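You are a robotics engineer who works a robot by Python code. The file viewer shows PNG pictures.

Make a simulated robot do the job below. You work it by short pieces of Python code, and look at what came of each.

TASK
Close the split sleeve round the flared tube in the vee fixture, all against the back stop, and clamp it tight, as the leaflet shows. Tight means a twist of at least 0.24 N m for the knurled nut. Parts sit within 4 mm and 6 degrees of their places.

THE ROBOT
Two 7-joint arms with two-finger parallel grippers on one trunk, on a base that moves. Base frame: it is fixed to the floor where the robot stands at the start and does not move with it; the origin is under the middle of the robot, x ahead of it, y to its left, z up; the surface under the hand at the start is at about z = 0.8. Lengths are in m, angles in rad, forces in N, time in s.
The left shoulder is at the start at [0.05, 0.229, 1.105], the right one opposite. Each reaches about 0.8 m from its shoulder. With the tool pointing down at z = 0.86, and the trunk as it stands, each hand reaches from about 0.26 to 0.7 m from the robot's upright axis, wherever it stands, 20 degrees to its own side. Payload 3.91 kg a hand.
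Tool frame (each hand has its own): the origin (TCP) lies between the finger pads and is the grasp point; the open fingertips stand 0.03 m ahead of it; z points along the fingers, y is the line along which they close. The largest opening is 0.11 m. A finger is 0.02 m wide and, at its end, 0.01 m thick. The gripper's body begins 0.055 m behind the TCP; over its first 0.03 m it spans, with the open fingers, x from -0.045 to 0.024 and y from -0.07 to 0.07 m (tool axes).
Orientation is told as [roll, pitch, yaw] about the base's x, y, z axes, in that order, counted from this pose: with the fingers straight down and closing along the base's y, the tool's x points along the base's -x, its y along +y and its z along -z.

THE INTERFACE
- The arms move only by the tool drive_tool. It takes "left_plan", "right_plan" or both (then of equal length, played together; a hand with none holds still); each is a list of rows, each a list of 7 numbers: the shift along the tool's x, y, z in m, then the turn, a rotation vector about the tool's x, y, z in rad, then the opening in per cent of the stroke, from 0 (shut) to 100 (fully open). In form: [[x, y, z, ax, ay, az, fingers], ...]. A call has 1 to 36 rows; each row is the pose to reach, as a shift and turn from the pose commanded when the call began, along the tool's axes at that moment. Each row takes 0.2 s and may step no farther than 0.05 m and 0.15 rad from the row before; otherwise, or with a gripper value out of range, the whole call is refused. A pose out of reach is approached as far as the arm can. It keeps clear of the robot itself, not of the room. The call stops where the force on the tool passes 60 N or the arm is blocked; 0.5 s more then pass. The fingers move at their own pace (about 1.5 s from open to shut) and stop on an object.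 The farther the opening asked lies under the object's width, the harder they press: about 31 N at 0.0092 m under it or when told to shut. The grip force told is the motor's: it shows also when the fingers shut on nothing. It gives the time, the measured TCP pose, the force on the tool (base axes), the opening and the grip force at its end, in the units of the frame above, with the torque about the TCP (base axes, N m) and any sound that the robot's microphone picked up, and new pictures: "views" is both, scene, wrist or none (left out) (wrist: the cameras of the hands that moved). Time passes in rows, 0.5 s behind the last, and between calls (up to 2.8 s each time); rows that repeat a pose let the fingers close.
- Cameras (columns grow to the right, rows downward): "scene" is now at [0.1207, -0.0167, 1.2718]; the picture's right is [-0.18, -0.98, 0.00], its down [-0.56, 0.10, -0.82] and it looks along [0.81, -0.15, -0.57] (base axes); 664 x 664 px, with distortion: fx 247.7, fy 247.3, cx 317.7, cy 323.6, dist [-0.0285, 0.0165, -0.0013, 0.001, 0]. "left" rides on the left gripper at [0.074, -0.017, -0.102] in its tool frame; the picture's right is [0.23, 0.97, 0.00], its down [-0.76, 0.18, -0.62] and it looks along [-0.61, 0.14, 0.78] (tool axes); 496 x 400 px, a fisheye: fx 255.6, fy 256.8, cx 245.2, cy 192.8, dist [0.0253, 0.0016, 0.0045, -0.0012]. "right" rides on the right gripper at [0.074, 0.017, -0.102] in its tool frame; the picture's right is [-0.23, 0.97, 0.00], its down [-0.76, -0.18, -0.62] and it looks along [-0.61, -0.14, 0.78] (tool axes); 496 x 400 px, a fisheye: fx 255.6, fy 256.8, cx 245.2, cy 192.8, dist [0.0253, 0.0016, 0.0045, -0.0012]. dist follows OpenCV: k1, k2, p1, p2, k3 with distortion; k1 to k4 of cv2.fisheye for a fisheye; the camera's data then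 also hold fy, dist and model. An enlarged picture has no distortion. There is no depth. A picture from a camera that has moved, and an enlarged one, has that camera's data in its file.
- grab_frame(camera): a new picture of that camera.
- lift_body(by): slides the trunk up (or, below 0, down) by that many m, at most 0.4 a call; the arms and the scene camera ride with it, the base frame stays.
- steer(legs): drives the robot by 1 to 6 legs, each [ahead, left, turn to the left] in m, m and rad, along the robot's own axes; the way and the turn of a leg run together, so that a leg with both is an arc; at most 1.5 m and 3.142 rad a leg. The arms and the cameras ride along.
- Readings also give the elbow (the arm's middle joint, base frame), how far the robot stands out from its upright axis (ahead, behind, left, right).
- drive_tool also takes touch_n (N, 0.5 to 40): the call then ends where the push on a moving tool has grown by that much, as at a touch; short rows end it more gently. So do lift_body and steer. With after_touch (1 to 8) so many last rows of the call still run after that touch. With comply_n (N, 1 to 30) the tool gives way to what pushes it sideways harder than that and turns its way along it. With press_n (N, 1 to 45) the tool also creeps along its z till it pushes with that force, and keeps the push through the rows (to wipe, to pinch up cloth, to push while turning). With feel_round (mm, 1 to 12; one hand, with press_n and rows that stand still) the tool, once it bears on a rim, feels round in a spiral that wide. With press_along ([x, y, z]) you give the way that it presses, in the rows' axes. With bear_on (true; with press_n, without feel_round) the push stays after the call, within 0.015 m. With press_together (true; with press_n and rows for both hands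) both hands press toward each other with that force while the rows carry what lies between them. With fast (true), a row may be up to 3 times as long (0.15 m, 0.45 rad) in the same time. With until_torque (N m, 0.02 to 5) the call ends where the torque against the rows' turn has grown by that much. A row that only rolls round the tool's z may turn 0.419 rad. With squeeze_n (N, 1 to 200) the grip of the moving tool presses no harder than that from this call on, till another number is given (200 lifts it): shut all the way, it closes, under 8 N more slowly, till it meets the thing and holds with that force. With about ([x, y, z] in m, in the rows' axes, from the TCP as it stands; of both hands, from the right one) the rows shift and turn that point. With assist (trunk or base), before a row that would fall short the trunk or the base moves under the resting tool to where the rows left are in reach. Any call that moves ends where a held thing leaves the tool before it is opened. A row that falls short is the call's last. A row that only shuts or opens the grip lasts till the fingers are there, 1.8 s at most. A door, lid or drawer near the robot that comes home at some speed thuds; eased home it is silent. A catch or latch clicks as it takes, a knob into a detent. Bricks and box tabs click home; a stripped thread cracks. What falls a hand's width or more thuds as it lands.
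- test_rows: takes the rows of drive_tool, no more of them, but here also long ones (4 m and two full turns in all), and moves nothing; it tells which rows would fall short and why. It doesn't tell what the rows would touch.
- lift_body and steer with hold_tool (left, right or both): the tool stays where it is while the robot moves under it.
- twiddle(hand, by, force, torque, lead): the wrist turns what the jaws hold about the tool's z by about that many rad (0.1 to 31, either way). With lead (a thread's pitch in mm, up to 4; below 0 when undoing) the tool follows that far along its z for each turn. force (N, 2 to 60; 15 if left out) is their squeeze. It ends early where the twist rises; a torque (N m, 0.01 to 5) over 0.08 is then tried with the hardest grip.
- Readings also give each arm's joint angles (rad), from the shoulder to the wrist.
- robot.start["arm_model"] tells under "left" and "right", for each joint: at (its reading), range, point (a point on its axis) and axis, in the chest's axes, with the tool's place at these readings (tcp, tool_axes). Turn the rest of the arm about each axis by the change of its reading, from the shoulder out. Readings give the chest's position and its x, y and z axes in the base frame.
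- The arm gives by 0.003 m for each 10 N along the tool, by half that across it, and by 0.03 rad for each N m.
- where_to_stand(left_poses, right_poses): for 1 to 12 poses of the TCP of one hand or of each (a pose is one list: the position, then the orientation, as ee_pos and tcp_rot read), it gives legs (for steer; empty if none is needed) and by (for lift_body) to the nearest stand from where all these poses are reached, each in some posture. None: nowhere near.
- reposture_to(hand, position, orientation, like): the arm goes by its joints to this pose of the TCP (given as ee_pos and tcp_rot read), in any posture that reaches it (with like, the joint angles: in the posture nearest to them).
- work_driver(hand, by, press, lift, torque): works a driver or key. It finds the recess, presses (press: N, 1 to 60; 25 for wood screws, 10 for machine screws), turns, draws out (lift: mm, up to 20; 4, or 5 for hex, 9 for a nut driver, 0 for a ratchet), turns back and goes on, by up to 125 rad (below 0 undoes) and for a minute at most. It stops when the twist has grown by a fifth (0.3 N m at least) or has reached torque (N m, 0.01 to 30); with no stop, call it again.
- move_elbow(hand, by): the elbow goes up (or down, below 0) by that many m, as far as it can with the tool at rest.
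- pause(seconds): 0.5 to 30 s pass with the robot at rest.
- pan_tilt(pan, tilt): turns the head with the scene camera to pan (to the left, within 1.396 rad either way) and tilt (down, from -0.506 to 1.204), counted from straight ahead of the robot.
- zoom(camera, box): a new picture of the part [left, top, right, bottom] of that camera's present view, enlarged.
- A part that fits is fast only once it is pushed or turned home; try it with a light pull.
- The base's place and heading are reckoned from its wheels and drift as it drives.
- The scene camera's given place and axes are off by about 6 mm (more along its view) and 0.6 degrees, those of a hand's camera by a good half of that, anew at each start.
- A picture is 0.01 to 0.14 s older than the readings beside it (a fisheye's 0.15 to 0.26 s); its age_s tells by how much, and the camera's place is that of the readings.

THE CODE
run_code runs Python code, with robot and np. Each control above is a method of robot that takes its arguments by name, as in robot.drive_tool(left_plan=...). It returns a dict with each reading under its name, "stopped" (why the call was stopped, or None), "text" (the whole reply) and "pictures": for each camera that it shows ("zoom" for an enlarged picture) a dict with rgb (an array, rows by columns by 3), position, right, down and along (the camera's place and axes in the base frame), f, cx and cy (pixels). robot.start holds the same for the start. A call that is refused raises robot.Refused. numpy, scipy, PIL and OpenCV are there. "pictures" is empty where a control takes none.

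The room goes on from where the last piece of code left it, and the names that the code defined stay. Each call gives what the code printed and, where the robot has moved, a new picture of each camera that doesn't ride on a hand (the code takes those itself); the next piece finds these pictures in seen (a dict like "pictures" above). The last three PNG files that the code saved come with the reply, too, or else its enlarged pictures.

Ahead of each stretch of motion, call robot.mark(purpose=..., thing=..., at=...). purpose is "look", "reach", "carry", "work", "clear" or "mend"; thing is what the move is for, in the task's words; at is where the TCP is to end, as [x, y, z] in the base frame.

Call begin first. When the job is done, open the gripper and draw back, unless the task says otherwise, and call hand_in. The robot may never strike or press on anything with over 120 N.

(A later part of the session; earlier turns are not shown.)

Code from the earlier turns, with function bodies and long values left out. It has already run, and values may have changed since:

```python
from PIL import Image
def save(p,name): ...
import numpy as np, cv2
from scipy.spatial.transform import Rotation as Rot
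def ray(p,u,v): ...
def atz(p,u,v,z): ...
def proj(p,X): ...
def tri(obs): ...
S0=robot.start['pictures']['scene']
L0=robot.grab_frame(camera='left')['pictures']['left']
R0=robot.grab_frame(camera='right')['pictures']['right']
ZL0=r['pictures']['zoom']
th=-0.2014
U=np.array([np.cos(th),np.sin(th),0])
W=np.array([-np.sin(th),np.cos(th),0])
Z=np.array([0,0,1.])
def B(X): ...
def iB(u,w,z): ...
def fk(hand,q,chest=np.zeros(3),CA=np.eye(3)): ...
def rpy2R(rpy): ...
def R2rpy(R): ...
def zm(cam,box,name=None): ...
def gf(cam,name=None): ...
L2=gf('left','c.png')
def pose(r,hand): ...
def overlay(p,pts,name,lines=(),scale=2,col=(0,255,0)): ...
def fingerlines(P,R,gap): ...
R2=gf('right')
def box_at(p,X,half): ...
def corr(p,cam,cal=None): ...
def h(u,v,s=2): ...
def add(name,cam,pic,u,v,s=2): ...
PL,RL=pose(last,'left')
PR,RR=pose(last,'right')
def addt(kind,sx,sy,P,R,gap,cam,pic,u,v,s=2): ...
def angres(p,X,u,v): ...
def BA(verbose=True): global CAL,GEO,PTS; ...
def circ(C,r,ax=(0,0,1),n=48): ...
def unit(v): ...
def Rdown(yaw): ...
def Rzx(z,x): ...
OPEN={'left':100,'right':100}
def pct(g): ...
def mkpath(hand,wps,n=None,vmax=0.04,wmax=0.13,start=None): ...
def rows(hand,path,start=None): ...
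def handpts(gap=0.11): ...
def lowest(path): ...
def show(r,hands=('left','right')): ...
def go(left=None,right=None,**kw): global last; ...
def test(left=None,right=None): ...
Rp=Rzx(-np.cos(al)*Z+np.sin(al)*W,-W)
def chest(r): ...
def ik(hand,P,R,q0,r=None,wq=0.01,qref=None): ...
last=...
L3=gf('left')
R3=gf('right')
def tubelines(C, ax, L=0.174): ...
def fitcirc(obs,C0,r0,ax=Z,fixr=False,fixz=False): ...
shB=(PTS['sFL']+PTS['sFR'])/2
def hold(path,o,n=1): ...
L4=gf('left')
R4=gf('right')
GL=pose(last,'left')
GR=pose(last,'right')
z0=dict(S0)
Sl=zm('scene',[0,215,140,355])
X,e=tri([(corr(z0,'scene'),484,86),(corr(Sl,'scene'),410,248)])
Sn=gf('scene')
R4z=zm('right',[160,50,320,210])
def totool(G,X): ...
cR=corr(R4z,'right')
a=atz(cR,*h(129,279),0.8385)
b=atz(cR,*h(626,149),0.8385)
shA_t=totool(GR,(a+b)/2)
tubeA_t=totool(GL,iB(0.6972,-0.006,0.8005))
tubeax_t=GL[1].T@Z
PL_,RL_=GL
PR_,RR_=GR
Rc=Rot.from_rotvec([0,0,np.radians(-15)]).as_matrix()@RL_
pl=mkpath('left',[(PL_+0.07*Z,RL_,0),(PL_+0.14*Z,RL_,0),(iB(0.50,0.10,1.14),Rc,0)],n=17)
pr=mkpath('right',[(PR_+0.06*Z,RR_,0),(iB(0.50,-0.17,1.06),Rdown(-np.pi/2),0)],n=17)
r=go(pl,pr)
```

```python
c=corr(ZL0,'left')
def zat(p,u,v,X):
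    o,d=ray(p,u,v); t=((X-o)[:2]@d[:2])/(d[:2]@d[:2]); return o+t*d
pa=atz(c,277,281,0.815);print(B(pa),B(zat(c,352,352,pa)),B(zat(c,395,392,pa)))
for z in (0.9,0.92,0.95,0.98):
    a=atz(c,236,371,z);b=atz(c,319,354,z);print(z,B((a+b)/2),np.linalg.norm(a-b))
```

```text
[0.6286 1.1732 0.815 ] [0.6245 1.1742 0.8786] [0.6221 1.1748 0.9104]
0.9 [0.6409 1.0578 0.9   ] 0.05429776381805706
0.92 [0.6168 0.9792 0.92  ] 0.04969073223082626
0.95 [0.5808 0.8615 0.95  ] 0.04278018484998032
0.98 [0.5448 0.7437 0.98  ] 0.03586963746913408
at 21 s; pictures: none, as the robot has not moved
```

```python
robot.mark(purpose='carry',thing='lower sleeve half and flared tube',at=iB(0.575,1.19,0.89).tolist())
r=robot.steer(legs=[[0.0,1.13,0.0]]); last=r; show(r); print(r['robot x, y, heading'],r['chest axes'])
```

```text
stopped: None clock 30.5
left B [0.4877 1.2274 1.1405] rpy [-0.006   1.307   2.0944] F [-0.2, 0.1, -2.5] T [0.0, 0.01, 0.03] gap 0.047 grip 31.2 q [1.25, 1.087, -0.88, 2.286, -1.614, 0.675, 0.19]
right B [0.492  0.9589 1.0589] rpy [ 0.001   0.003  -1.5616] F [0.7, 0.5, -2.0] T [0.02, 0.0, 0.01] gap 0.0408 grip 30.5 q [2.314, 0.707, -2.056, 1.845, -1.033, 1.473, -0.597]
[]
[0.2953, 1.0955, -0.188] [[0.9818, -0.1899, -0.0004], [0.1899, 0.9818, -0.0006], [0.0005, 0.0005, 1.0]]
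at 31 s; pictures: scene
```

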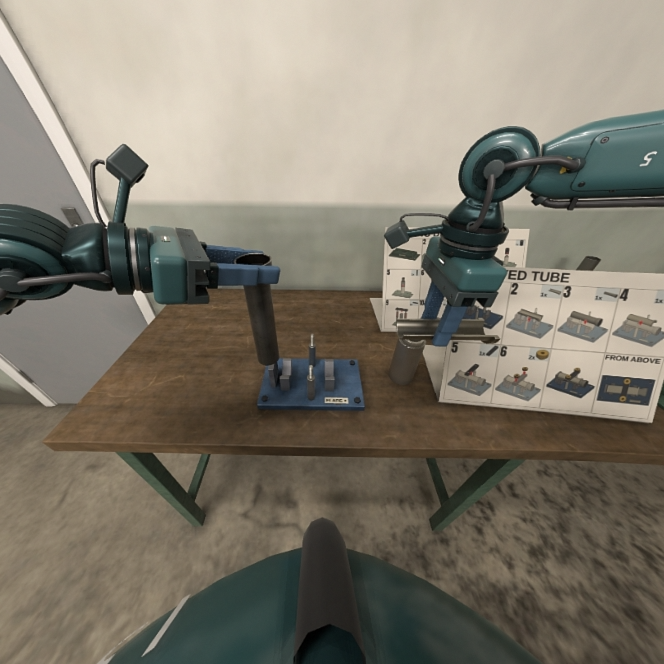

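```python
r=robot.pause(seconds=0.5) if False else None
S5=gf('scene')
S5f=zm('scene',[252,318,372,420]); overlay(S5f,[],'a.png')
S5l=zm('scene',[440,265,664,425]); overlay(S5l,[],'b.png')
L5=gf('left');R5=gf('right')
Image.fromarray(np.hstack([L5['rgb'],R5['rgb']]).astype(np.uint8)).save('c.png')
print(S5['position'],S5f['position'],seen['scene']['position'])
```

```text
[0.4129 1.0735 1.2705] [0.4129 1.0735 1.2705] [0.4129 1.0735 1.2705]
at 31 s; pictures: a.png, b.png, c.png
```

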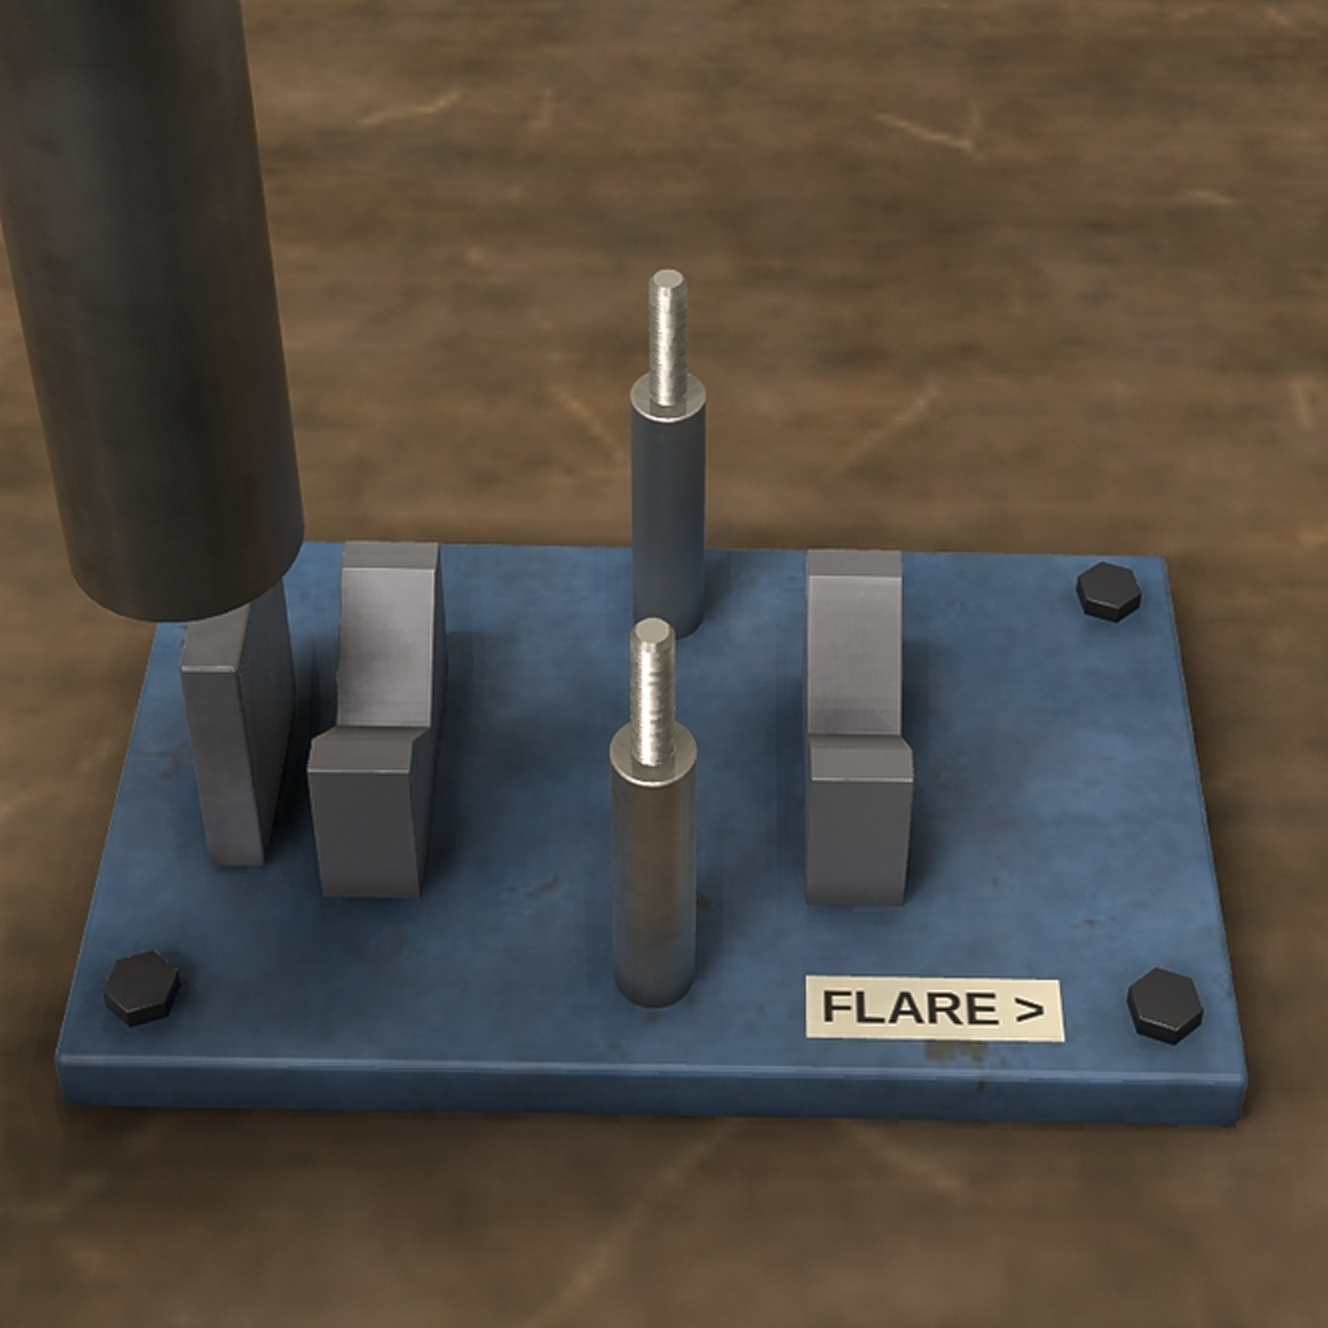

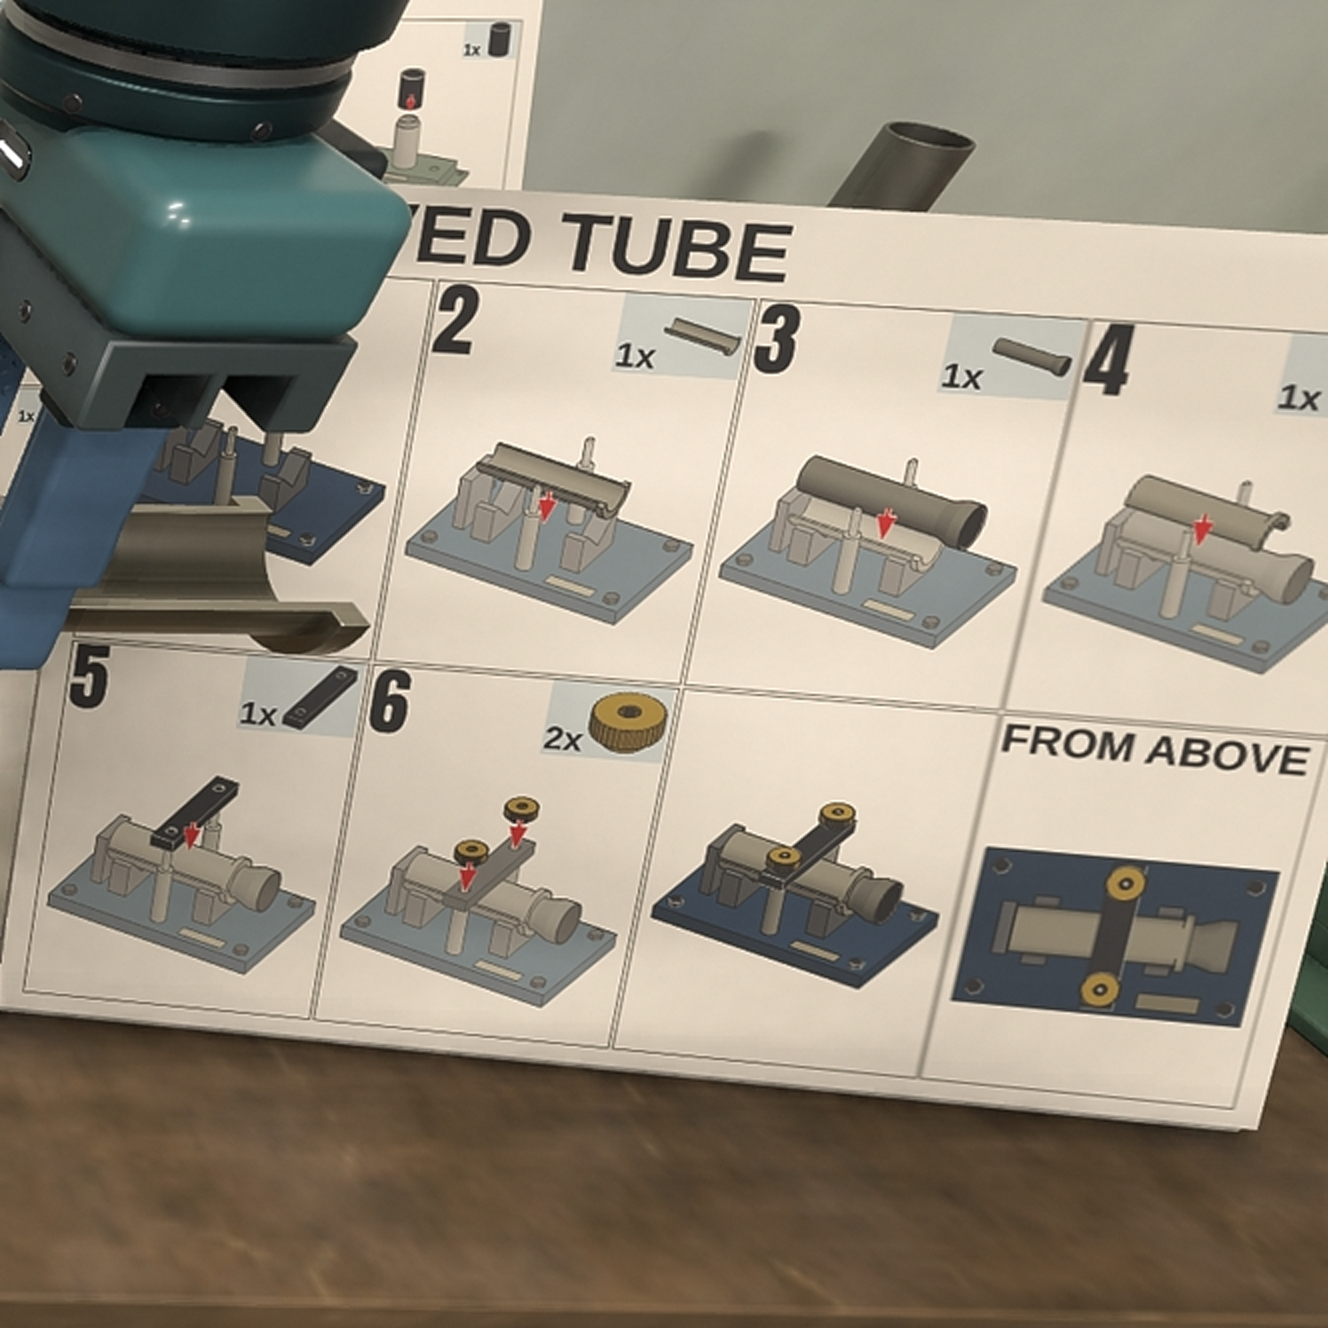

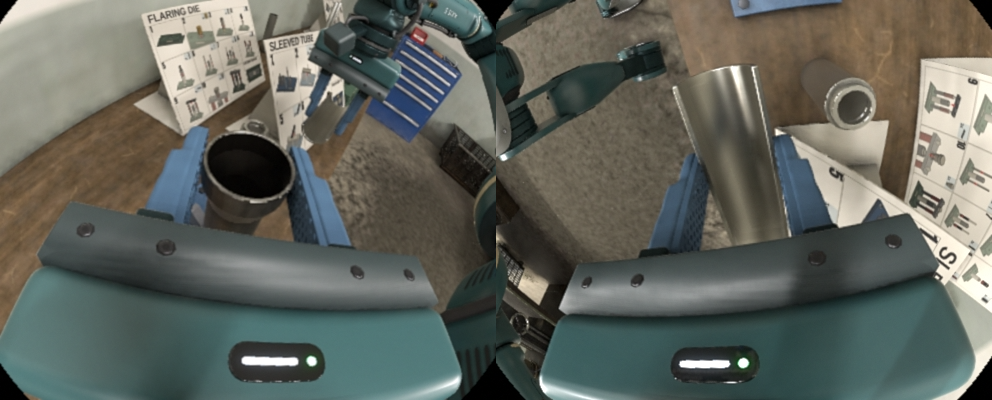

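```python
c=corr(S5f,'scene');zT=0.8005
bl=atz(c,*h(64,1104),zT);br=atz(c,*h(1238,1124),zT);print('plate bottom',B(bl),B(br))
tl=zat(c,*h(56,1060),bl);tr=zat(c,*h(1246,1080),br);print(B(tl),B(tr))
zp=(tl[2]+tr[2])/2+0.001
for n,(u,v) in dict(stopL=(210,864),stopR=(264,865),v1L=(323,896),v1R=(420,898),v2L=(809,904),v2R=(905,906),postN=(654,1008),postF=(668,639),backR=(1165,557)).items():
    globals()['f_'+n]=atz(c,*h(u,v),zp);print(n,B(globals()['f_'+n]))
print('stop top',B(zat(c,*h(235,669),f_stopR)),'v1 top',B(zat(c,*h(409,771),f_v1R)),'v2 top',B(zat(c,*h(913,781),f_v2R)))
zv=zat(c,*h(913,781),f_v2R)[2]
for n,(u,v) in dict(v1nearIn=(412,742),v1farIn=(435,569),v1farOut=(438,543),v2nearIn=(912,753),v2farIn=(902,577),v2farOut=(902,551)).items(): print(n,B(atz(c,*h(u,v),zv)))
pN=f_postN+0.008*U;pF=f_postF+0.008*U
print('shoulder',B(zat(c,*h(654,754),pN)),B(zat(c,*h(668,397),pF)),'top',B(zat(c,*h(653,630),pN)),B(zat(c,*h(668,278),pF)))
cs=corr(S5,'scene');cr_=corr(R5,'right')
print('bush',tri([(cs,411,342),(cr_,355,104)]),B(tri([(cs,411,342),(cr_,355,104)])[0]),B(atz(cs,403,378,zT)))
print('leaflet BL',B(atz(cs,439,402,zT)))
```

```text
plate bottom [0.5032 1.2644 0.8005] [0.5033 1.0352 0.8005]
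[0.5034 1.2641 0.8147] [0.5034 1.0355 0.8149]
stopL [0.5494 1.2418 0.8158]
stopR [0.5494 1.2307 0.8158]
v1L [0.5419 1.2177 0.8158]
v1R [0.5418 1.198  0.8158]
v2L [0.542  1.119  0.8158]
v2R [0.5419 1.0995 0.8158]
postN [0.5166 1.1496 0.8158]
postF [0.6136 1.1496 0.8158]
backR [0.6418 1.0349 0.8158]
stop top [0.5493 1.231  0.8747] v1 top [0.5418 1.198  0.8548] v2 top [0.542  1.0999 0.8543]
v1nearIn [0.5496 1.1982 0.8543]
v1farIn [0.5966 1.1982 0.8543]
v1farOut [0.6042 1.1983 0.8543]
v2nearIn [0.549  1.0998 0.8543]
v2farIn [0.5966 1.0999 0.8543]
v2farOut [0.6042 1.0996 0.8543]
shoulder [0.5246 1.1497 0.8812] [0.6216 1.1499 0.8814] top [0.5246 1.1498 0.9141] [0.6216 1.1499 0.9142]
bush (array([0.7824, 0.7874, 0.9071]), [0.0009024186810796224, 0.0009024186810795108]) [0.6091 0.928  0.9071] [0.5961 0.9263 0.8005]
leaflet BL [0.5278 0.8631 0.8005]
at 31 s; pictures: none, as the robot has not moved
```

```python
uA,wS,zA=0.573,1.2308,0.8605
Rs=Rdown(-np.pi/2)
PL_,RL_=pose(last,'left')
pr=mkpath('right',[(iB(uA-0.005,1.15,0.99),Rs,0),(iB(uA,wS-0.0522-0.004,0.92),Rs,0)],n=13)
pl=mkpath('left',[(iB(0.50,1.41,1.12),RL_,0)],n=8); pl=hold(pl,0,5)
test(pl,pr); print([B(p[0]).round(3).tolist() for p in pr])
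robot.mark(purpose='carry',thing='lower sleeve half',at=iB(uA,wS-0.0522,zA+0.018).tolist())
r=go(pl,pr)
def fixlines(uA=uA,wS=wS,dz=0):
    L=[]
    for w in (wS-0.0131,wS-0.0328,wS-0.1118,wS-0.1312):
        L.append([iB(uA+a,w,z+dz) for a,z in((-.0312,.8158),(-.0312,.8545),(-.02375,.8545),(0,.8308),(.02375,.8545),(.0312,.8545),(.0312,.8158))])
    L.append([iB(uA+a,wS+b,.8745+dz) for a,b in((-.0237,0),(.0237,0),(.0237,.011),(-.0237,.011),(-.0237,0))])
    for s in(-1,1):
        L.append(circ(iB(uA+s*.0485,wS-.081,.8812+dz),.008));L.append(circ(iB(uA+s*.0485,wS-.081,.9141+dz),.0035))
    return L
R6=gf('right');overlay(corr(R6,'right'),[],'a.png',fixlines())
S6f=zm('scene',[252,300,372,420]); overlay(corr(S6f,'scene'),[],'b.png',fixlines())
```

```text
every row is in reach
[[0.496, 0.969, 1.059], [0.506, 0.992, 1.058], [0.519, 1.022, 1.054], [0.531, 1.05, 1.047], [0.541, 1.075, 1.039], [0.55, 1.097, 1.029], [0.558, 1.117, 1.018], [0.563, 1.134, 1.006], [0.567, 1.148, 0.993], [0.57, 1.159, 0.975], [0.572, 1.168, 0.949], [0.573, 1.173, 0.929], [0.573, 1.175, 0.92]]
stopped: None clock 33.5
left B [0.4996 1.4108 1.1193] rpy [-0.006   1.307   2.0944] F [-0.1, -0.1, -2.5] T [0.02, -0.02, 0.02] gap 0.047 grip 30.6 q [0.843, 1.593, -0.644, 2.009, -0.513, 0.75, -0.991]
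right B [0.5705 1.1767 0.9212] rpy [-0.002   0.003  -1.5696] F [1.1, -0.2, -1.1] T [0.02, 0.0, 0.0] gap 0.0408 grip 30.5 q [1.89, -0.017, -2.063, 1.204, -1.068, 1.253, -0.503]
["left joints allow a turn about the tool's z of: [1.92, -4.014]", "right joints allow a turn about the tool's z of: [3.665, -2.443]"]
at 34 s; pictures: scene, a.png, b.png
```

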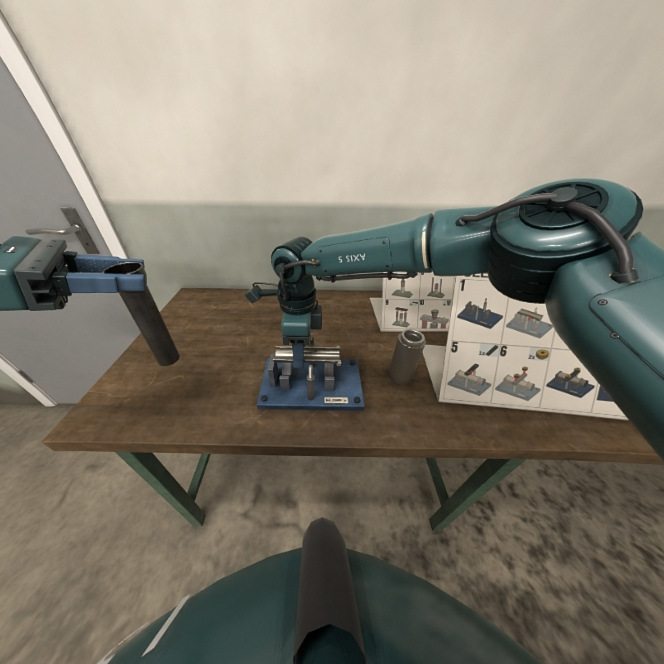

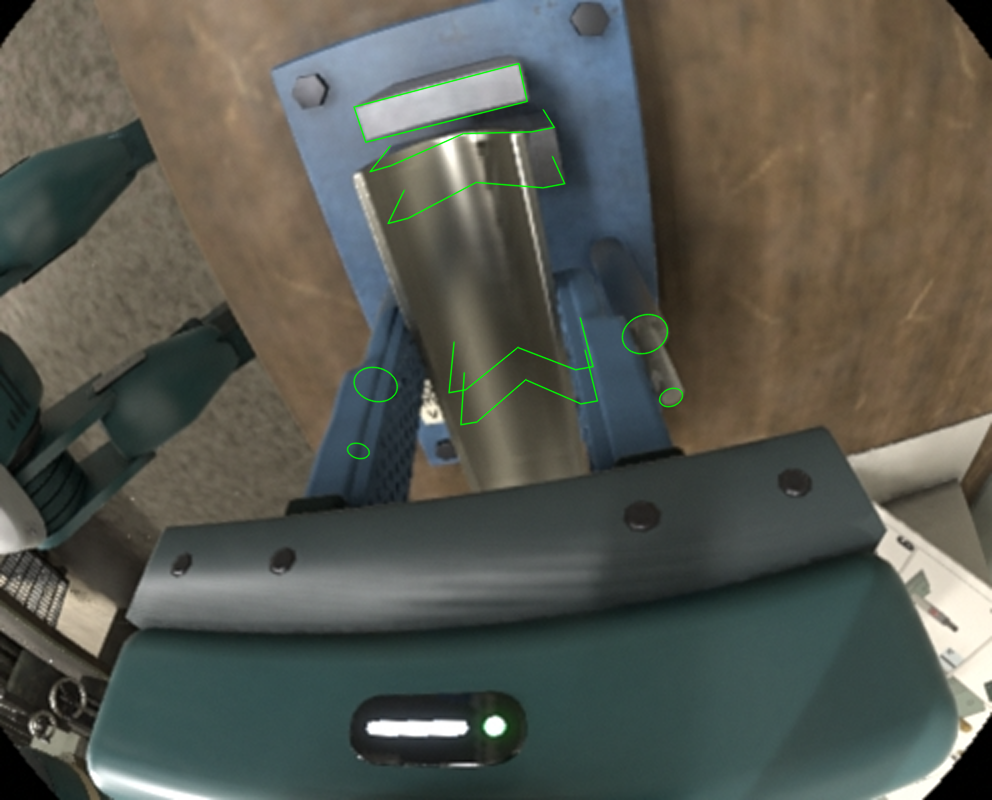

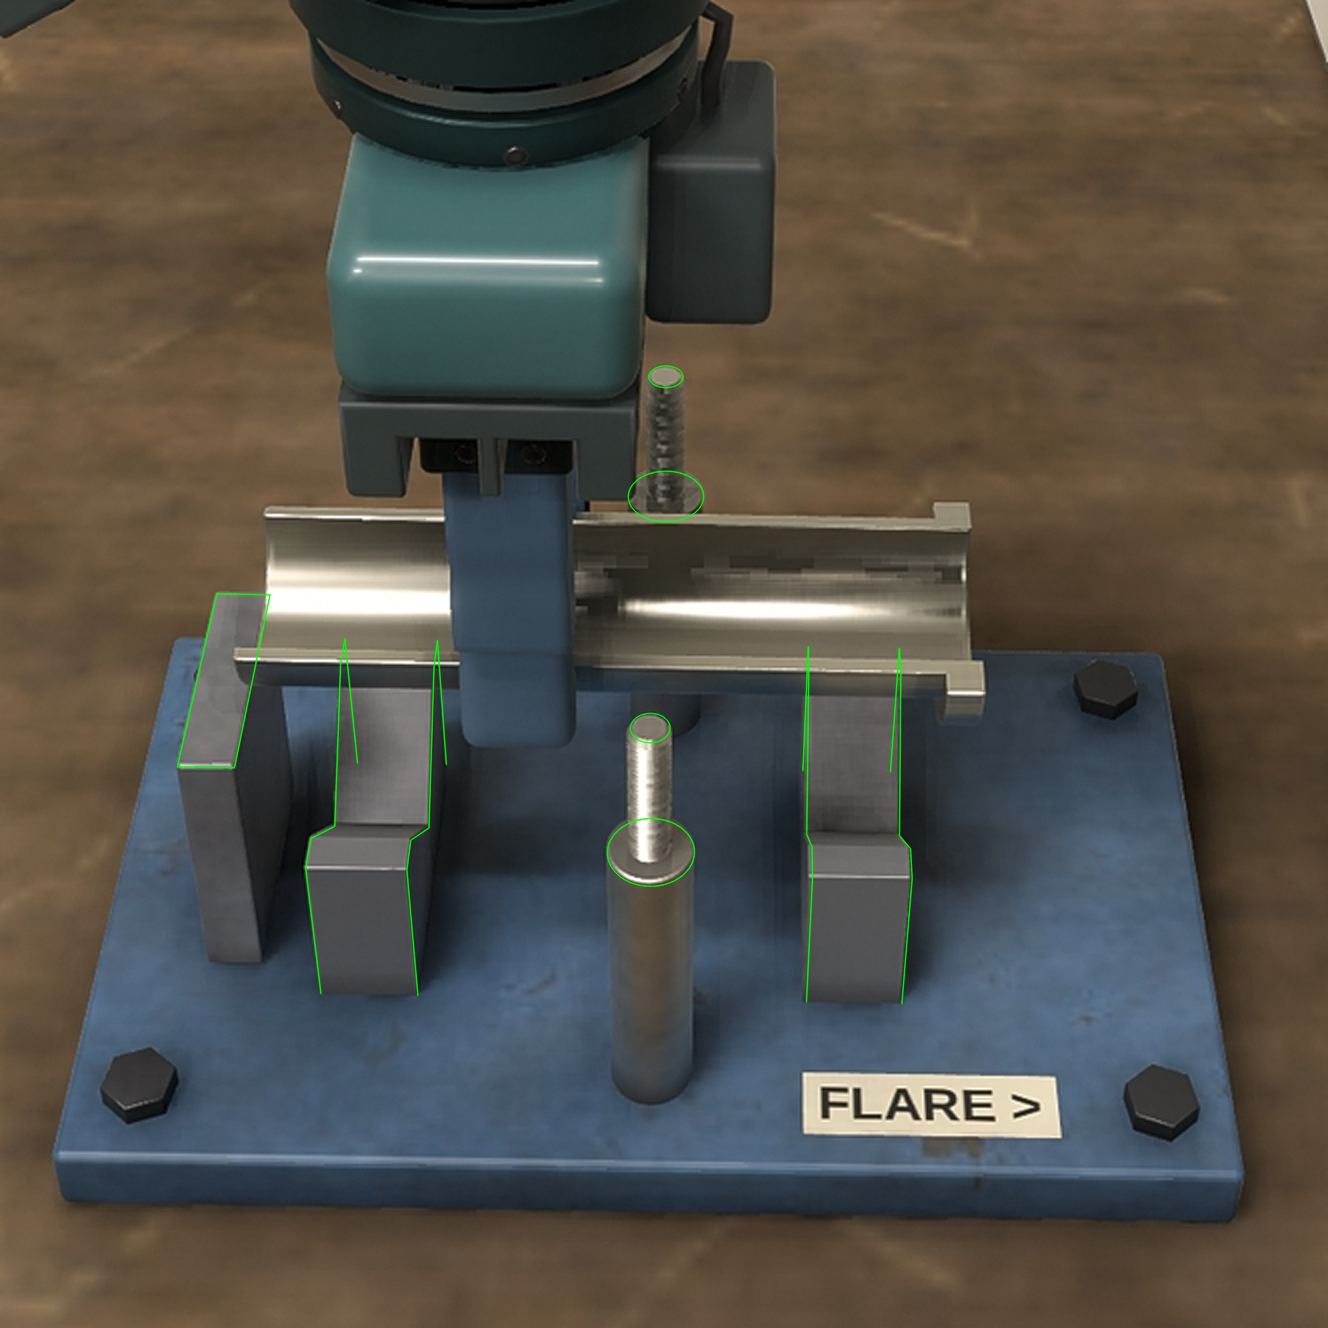

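```python
def camM(p): 
    M=np.stack([p['right'],p['down'],p['along']],1).astype(float);u,s,vt=np.linalg.svd(M);return u@vt
MOUNT={'left':(RL.T@(L2['position']-PL),RL.T@camM(L2)),'right':(RR.T@(R2['position']-PR),RR.T@camM(R2))}
print(MOUNT)
def posefrom(p,hand):
    t,M=MOUNT[hand];R=camM(p)@M.T;return np.array(p['position'])-R@t,R
def refresh():
    global last
    last=dict(last)
    for hd in('left','right'):
        P,R=posefrom(gf(hd),hd);last[hd+'_ee_pos']=P;last[hd+'_tcp_rot']=R2rpy(R);print(hd,B(P),R2rpy(R)-[0,0,th])
refresh()
P,R=pose(last,'right');c=corr(S6f,'scene')
for n,(u,v) in dict(nl=(235,659),fl=(266,506),ncol=(985,693),fcol=(969,503)).items(): print(n,B(atz(c,*h(u,v),P[2]-0.018)))
R6z=zm('right',[125,0,325,140]);overlay(R6z,[],'a.png')
R6y=zm('right',[280,110,380,220]);overlay(R6y,[],'b.png')
```

```text
{'left': (array([ 0.0736, -0.0167, -0.1014]), array([[ 0.2273, -0.7623, -0.606 ],
       [ 0.9738,  0.1765,  0.1433],
       [-0.0023, -0.6227,  0.7824]])), 'right': (array([ 0.0736,  0.0156, -0.1008]), array([[-0.2271, -0.7648, -0.6029],
       [ 0.9739, -0.1786, -0.1403],
       [-0.0003, -0.619 ,  0.7854]]))}
left [0.4992 1.4127 1.1188] [-0.0132  1.3055  2.0914]
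right [0.5731 1.1743 0.9224] [-0.005  -0.0028 -1.5685]
nl [0.5489 1.2277 0.9044]
fl [0.5909 1.228  0.9044]
ncol [0.5435 1.0887 0.9044]
fcol [0.5952 1.0886 0.9044]
at 34 s; pictures: a.png, b.png
```

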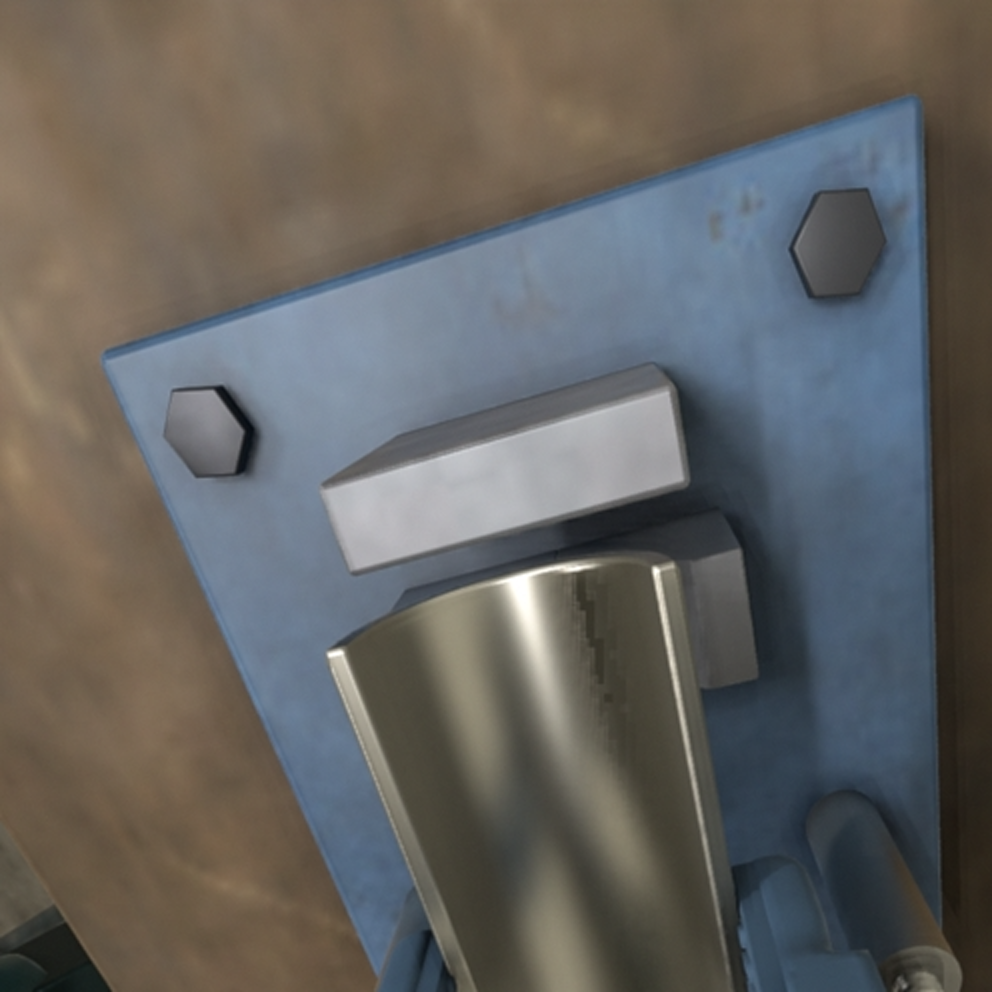

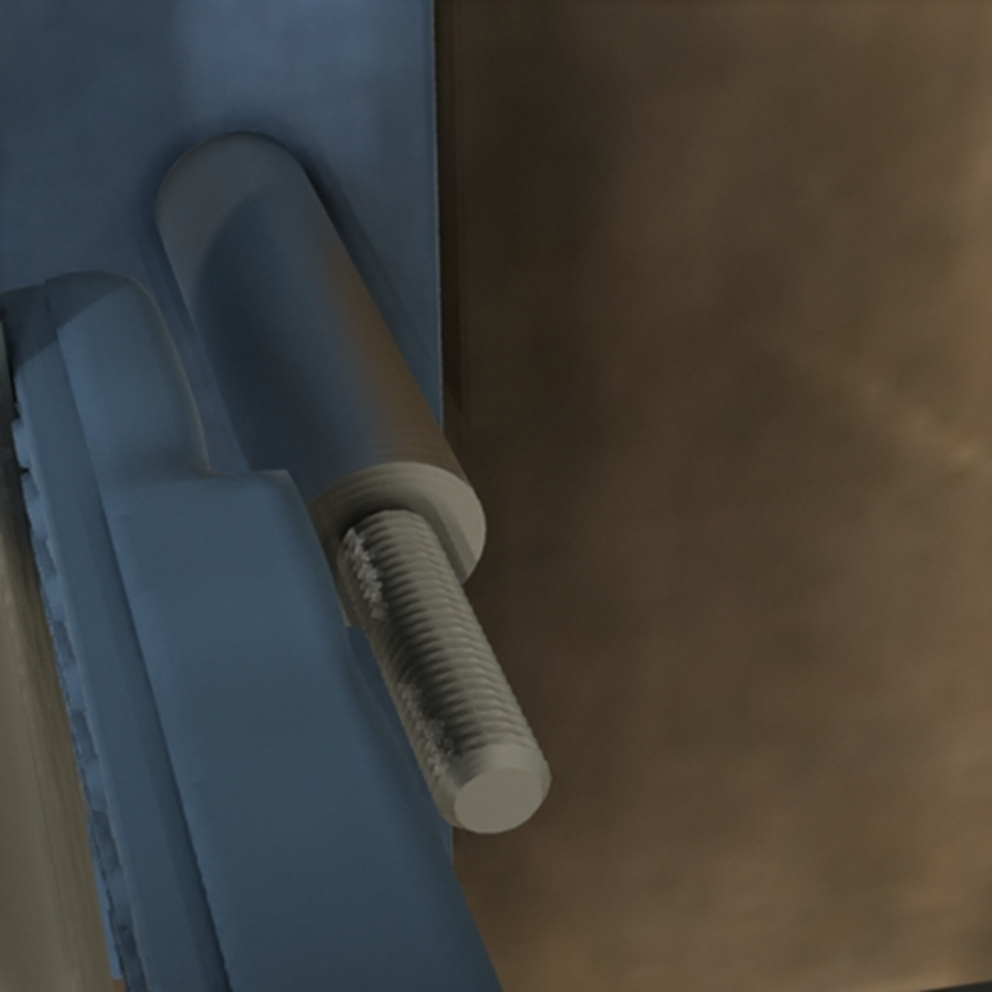

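```python
def nominal(s):
    al_=unit([-0.606,-s*0.1415,0.783]); ri=unit([-s*0.2273,0.9738,0]); al_=unit(al_-ri*(ri@al_)); return np.array([0.074,s*0.017,-0.102]),np.stack([ri,np.cross(al_,ri),al_],1)
MOUNT={'left':nominal(-1),'right':nominal(1)}
for n,p in dict(R0=R0,R2=R2,R3=R3,R4=R4,R5=R5,R6=R6).items():
    P,R=posefrom(p,'right');print(n,B(P),R2rpy(R)-[0,0,th])
print('reads',B(robot.start['right_ee_pos']),B(PR),B(GR[0]))
for n,p in dict(L0=L0,L2=L2,L3=L3,L4=L4,L5=L5).items():
    P,R=posefrom(p,'left');print(n,B(P),R2rpy(R)-[0,0,th])
print('reads',B(robot.start['left_ee_pos']),B(PL),B(GL[0]))
c,A=chest(r);print('fk',B(fk('right',r['right_joint angles'],c,A)[0]),B(r['right_ee_pos']))
c=corr(R6z,'right')
for z in (0.903,0.9044,0.906):
    a=atz(c,*h(328,653),z);b=atz(c,*h(676,561),z);print(z,B((a+b)/2),np.linalg.norm(a-b))
a=atz(c,*h(353,575),0.8745);b=atz(c,*h(690,484),0.8745);print(B((a+b)/2),np.linalg.norm(a-b))
```

```text
R0 [ 0.4402 -0.1933  1.0854] [-0.0008 -0.0021  0.2008]
R2 [ 0.4708 -0.2711  1.0822] [ 0.0013  0.0019 -0.0034]
R3 [ 0.5949 -0.2233  0.9109] [ 0.0024  0.0001 -0.0131]
R4 [ 0.6001 -0.2228  0.856 ] [-0.0034  0.0017 -0.0136]
R5 [0.4916 0.9578 1.0596] [-0.0009 -0.0004 -1.5606]
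R6 [0.5718 1.1743 0.921 ] [-0.0037  0.001  -1.5684]
reads [ 0.44   -0.1935  1.0836] [ 0.4708 -0.2699  1.0837] [ 0.5987 -0.2204  0.8565]
L0 [0.4258 0.1643 1.035 ] [-0.0005 -0.0013  0.2015]
L2 [0.5307 0.0822 1.0356] [ 0.0014 -0.0032 -0.0016]
L3 [0.6483 0.0422 0.9845] [0.0117 1.3046 2.3721]
L4 [ 0.6918 -0.0007  0.9695] [-0.0081  1.3114  2.3409]
L5 [0.4868 1.227  1.1406] [-0.003   1.3063  2.0998]
reads [0.4271 0.1635 1.0361] [0.5303 0.0817 1.0361] [ 0.6923 -0.0002  0.9686]
fk [0.5719 1.175  0.9205] [0.5705 1.1767 0.9212]
0.903 [0.5728 1.2279 0.903 ] 0.041431473580380435
0.9044 [0.573  1.2282 0.9044] 0.04094807181511015
0.906 [0.5733 1.2285 0.906 ] 0.040395612654801225
[0.5739 1.2306 0.8745] 0.04722805469523858
at 34 s; pictures: none, as the robot has not moved
```

```python
def line(hand,offs,o=None,R=None):
    P0,R0=pose(last,hand); return [(P0+np.array(d),R0 if R is None else R,OPEN[hand] if o is None else o) for d in offs]
P0,R0_=pose(last,'right')
dz=[0.004,0.009,0.014,0.019,0.024,0.029,0.033,0.0365,0.039]+list(0.039+0.0008*np.arange(1,10))
offs=[-d*Z+min(1,d/0.02)*(0.001*U-0.0003*W) for d in dz]
r=go(right=line('right',offs),touch_n=3)
```

```text
stopped: stopped in row 17 (right hand): the force on the tool changed by as much as was asked; the commanded pose now lies on the row's line, as far along as the tool got clock 37.4
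right B [0.5716 1.1755 0.8788] rpy [-0.004   0.002  -1.5696] F [-0.3, -0.2, -1.5] T [0.0, -0.01, -0.04] gap 0.0408 grip 30.8 q [1.813, -0.031, -2.098, 1.19, -1.114, 1.192, -0.496]
["right joints allow a turn about the tool's z of: [3.665, -2.443]", "stopped in row 17 (right hand): the force on the tool changed by as much as was asked; the commanded pose now lies on the row's line, as far along as the tool got"]
at 37 s; pictures: scene
```

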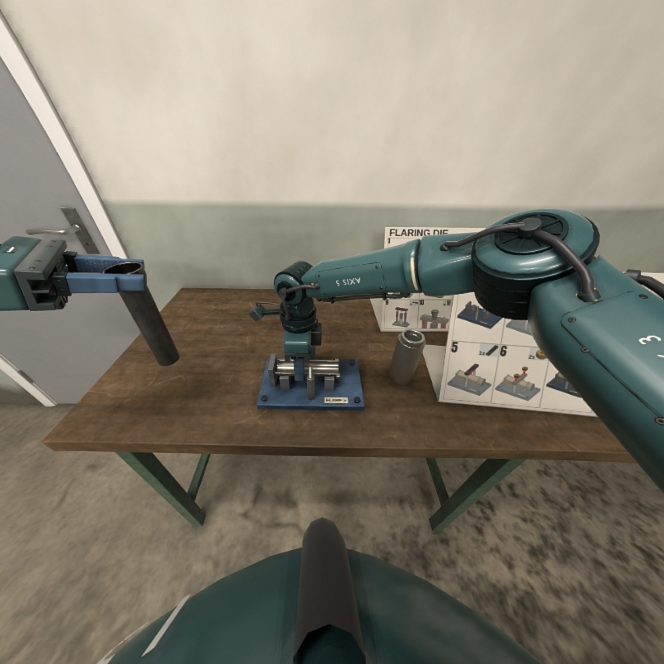

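```python
r=go(right=line('right',[d*W for d in 0.0008*np.arange(1,10)]),touch_n=4)
S7f=zm('scene',[262,335,362,415]); overlay(S7f,[],'b.png')
R7z=zm('right',[140,20,320,170]);overlay(R7z,[],'a.png')
```

```text
stopped: stopped in row 4 (right hand): the force on the tool changed by as much as was asked; the commanded pose now lies on the row's line, as far along as the tool got clock 38.7
right B [0.5721 1.1755 0.8788] rpy [-0.004   0.002  -1.5716] F [-0.8, 0.8, -0.6] T [-0.05, 0.04, 0.0] gap 0.0408 grip 30.9 q [1.812, -0.037, -2.096, 1.182, -1.112, 1.196, -0.497]
["right joints allow a turn about the tool's z of: [3.665, -2.443]", "stopped in row 4 (right hand): the force on the tool changed by as much as was asked; the commanded pose now lies on the row's line, as far along as the tool got"]
at 39 s; pictures: scene, b.png, a.png
```

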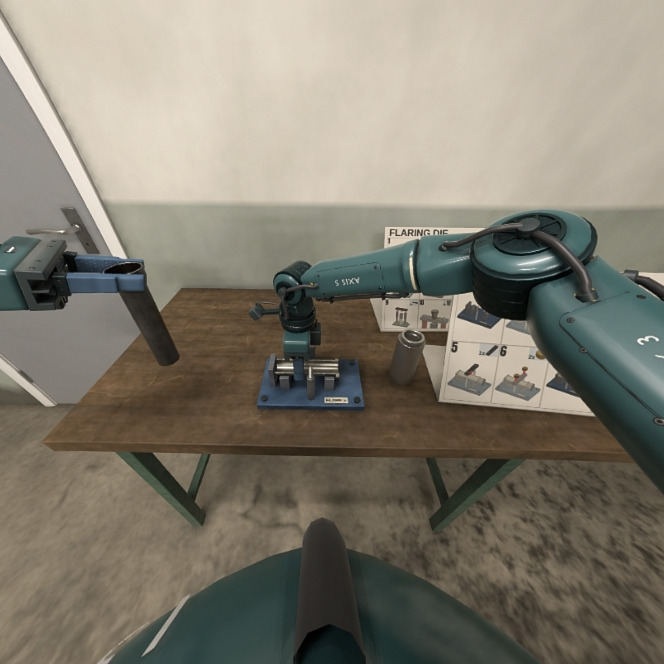

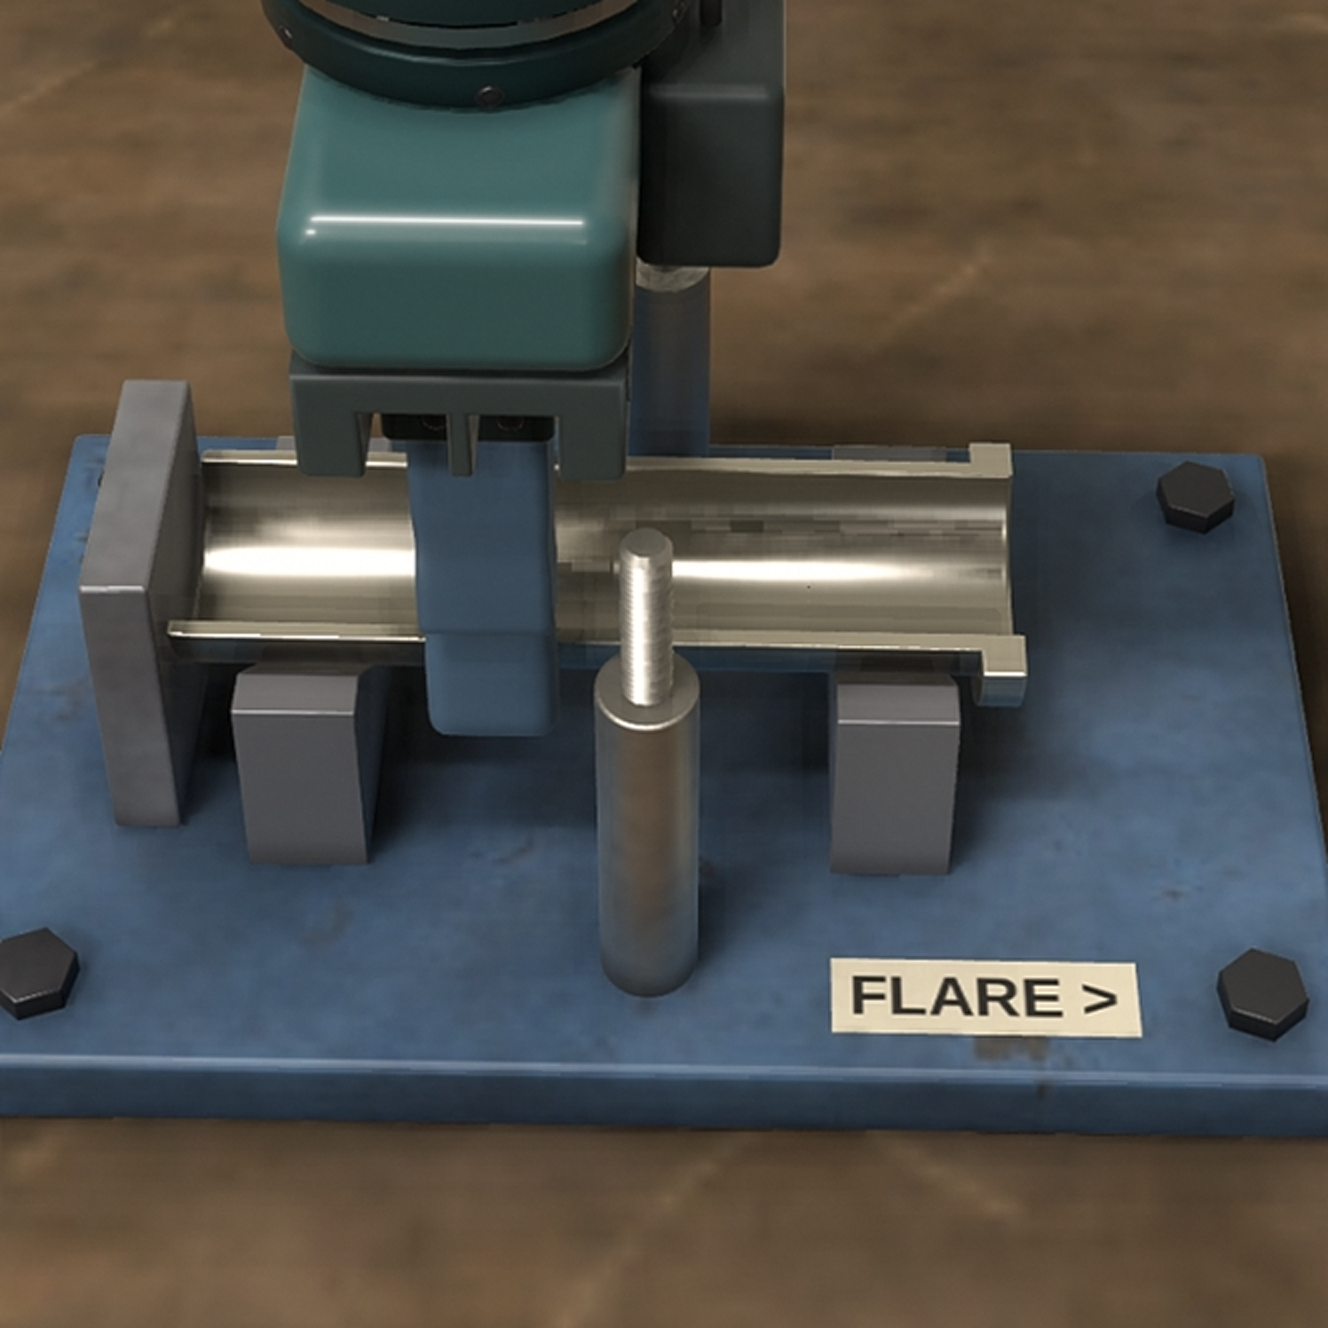

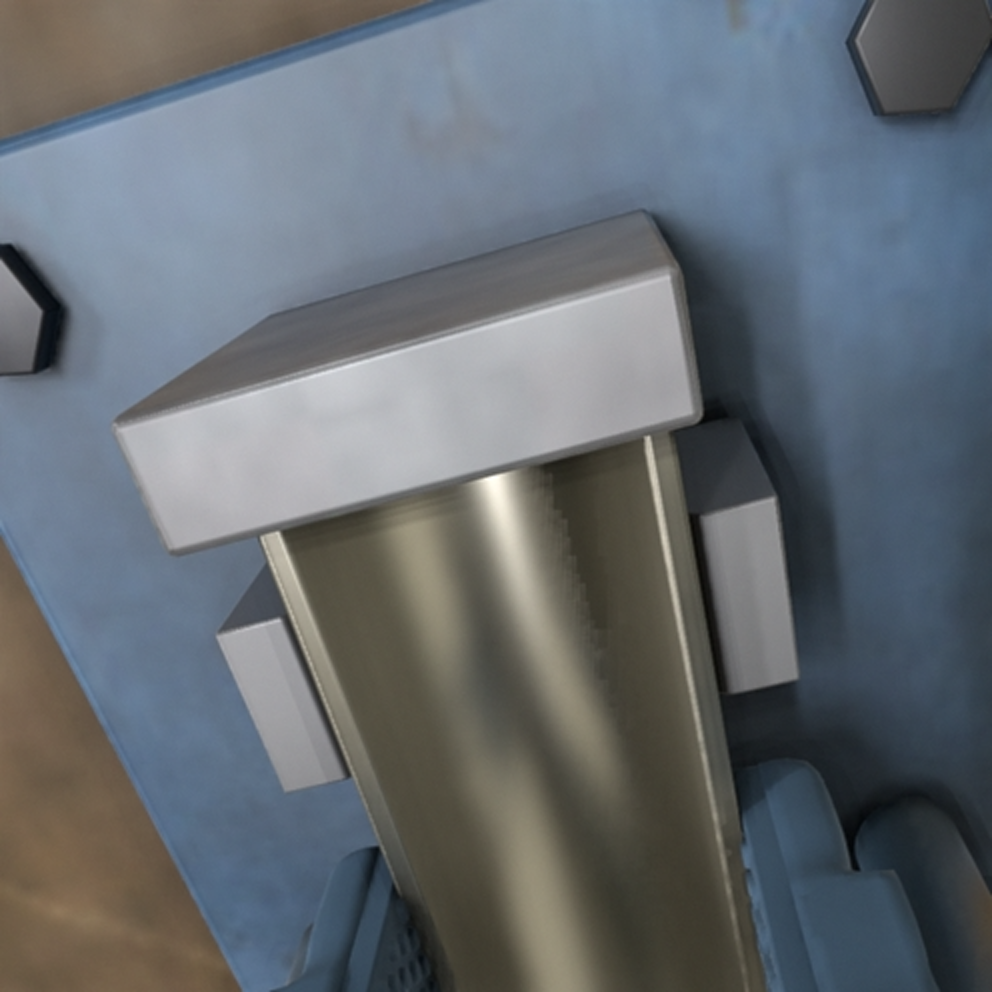

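```python
c=corr(S7f,'scene')
for n,(u,v,z) in dict(nl=(168,632,zA),fl=(203,452,zA),ncol=(1026,672,zA),fcol=(1011,445,zA),stopN=(149,589,.8745),stopF=(187,381,.8745),stopB=(180,825,.8158)).items(): print(n,B(atz(c,*h(u,v),z)))
p=zm('scene',[266,358,296,388]);save(p,'a.png')
```

```text
nl [0.553  1.2291 0.8605]
fl [0.5939 1.2291 0.8605]
ncol [0.5476 1.0891 0.8605]
fcol [0.5989 1.0887 0.8605]
stopN [0.5496 1.2303 0.8745]
stopF [0.597  1.2311 0.8745]
stopB [0.5494 1.2306 0.8158]
at 39 s; pictures: a.png
```

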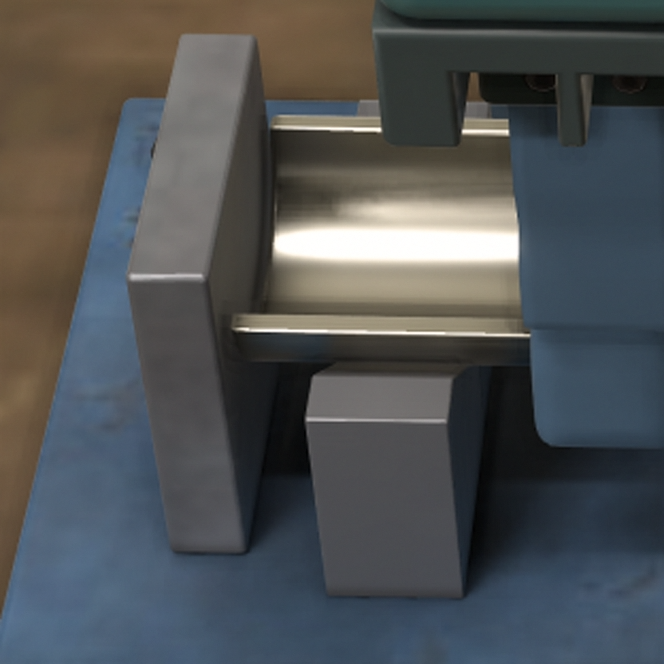

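```python
r=go(right=line('right',[d*W for d in (0.001,0.002,0.002,0.002)]))
S7f=zm('scene',[262,335,362,415]);p=zm('scene',[266,358,296,388]);save(p,'a.png')
```

```text
stopped: None clock 39.5
right B [0.5724 1.1766 0.8789] rpy [-0.006   0.     -1.5686] F [-3.4, -3.0, 1.5] T [0.04, 0.01, -0.04] gap 0.0408 grip 30.6 q [1.808, -0.044, -2.094, 1.171, -1.11, 1.203, -0.503]
['left_mean force: [-0.56, 0.21, -3.32]', 'right_mean force: [-3.58, -2.11, 0.49]', "right joints allow a turn about the tool's z of: [3.665, -2.443]"]
at 40 s; pictures: scene, a.png
```

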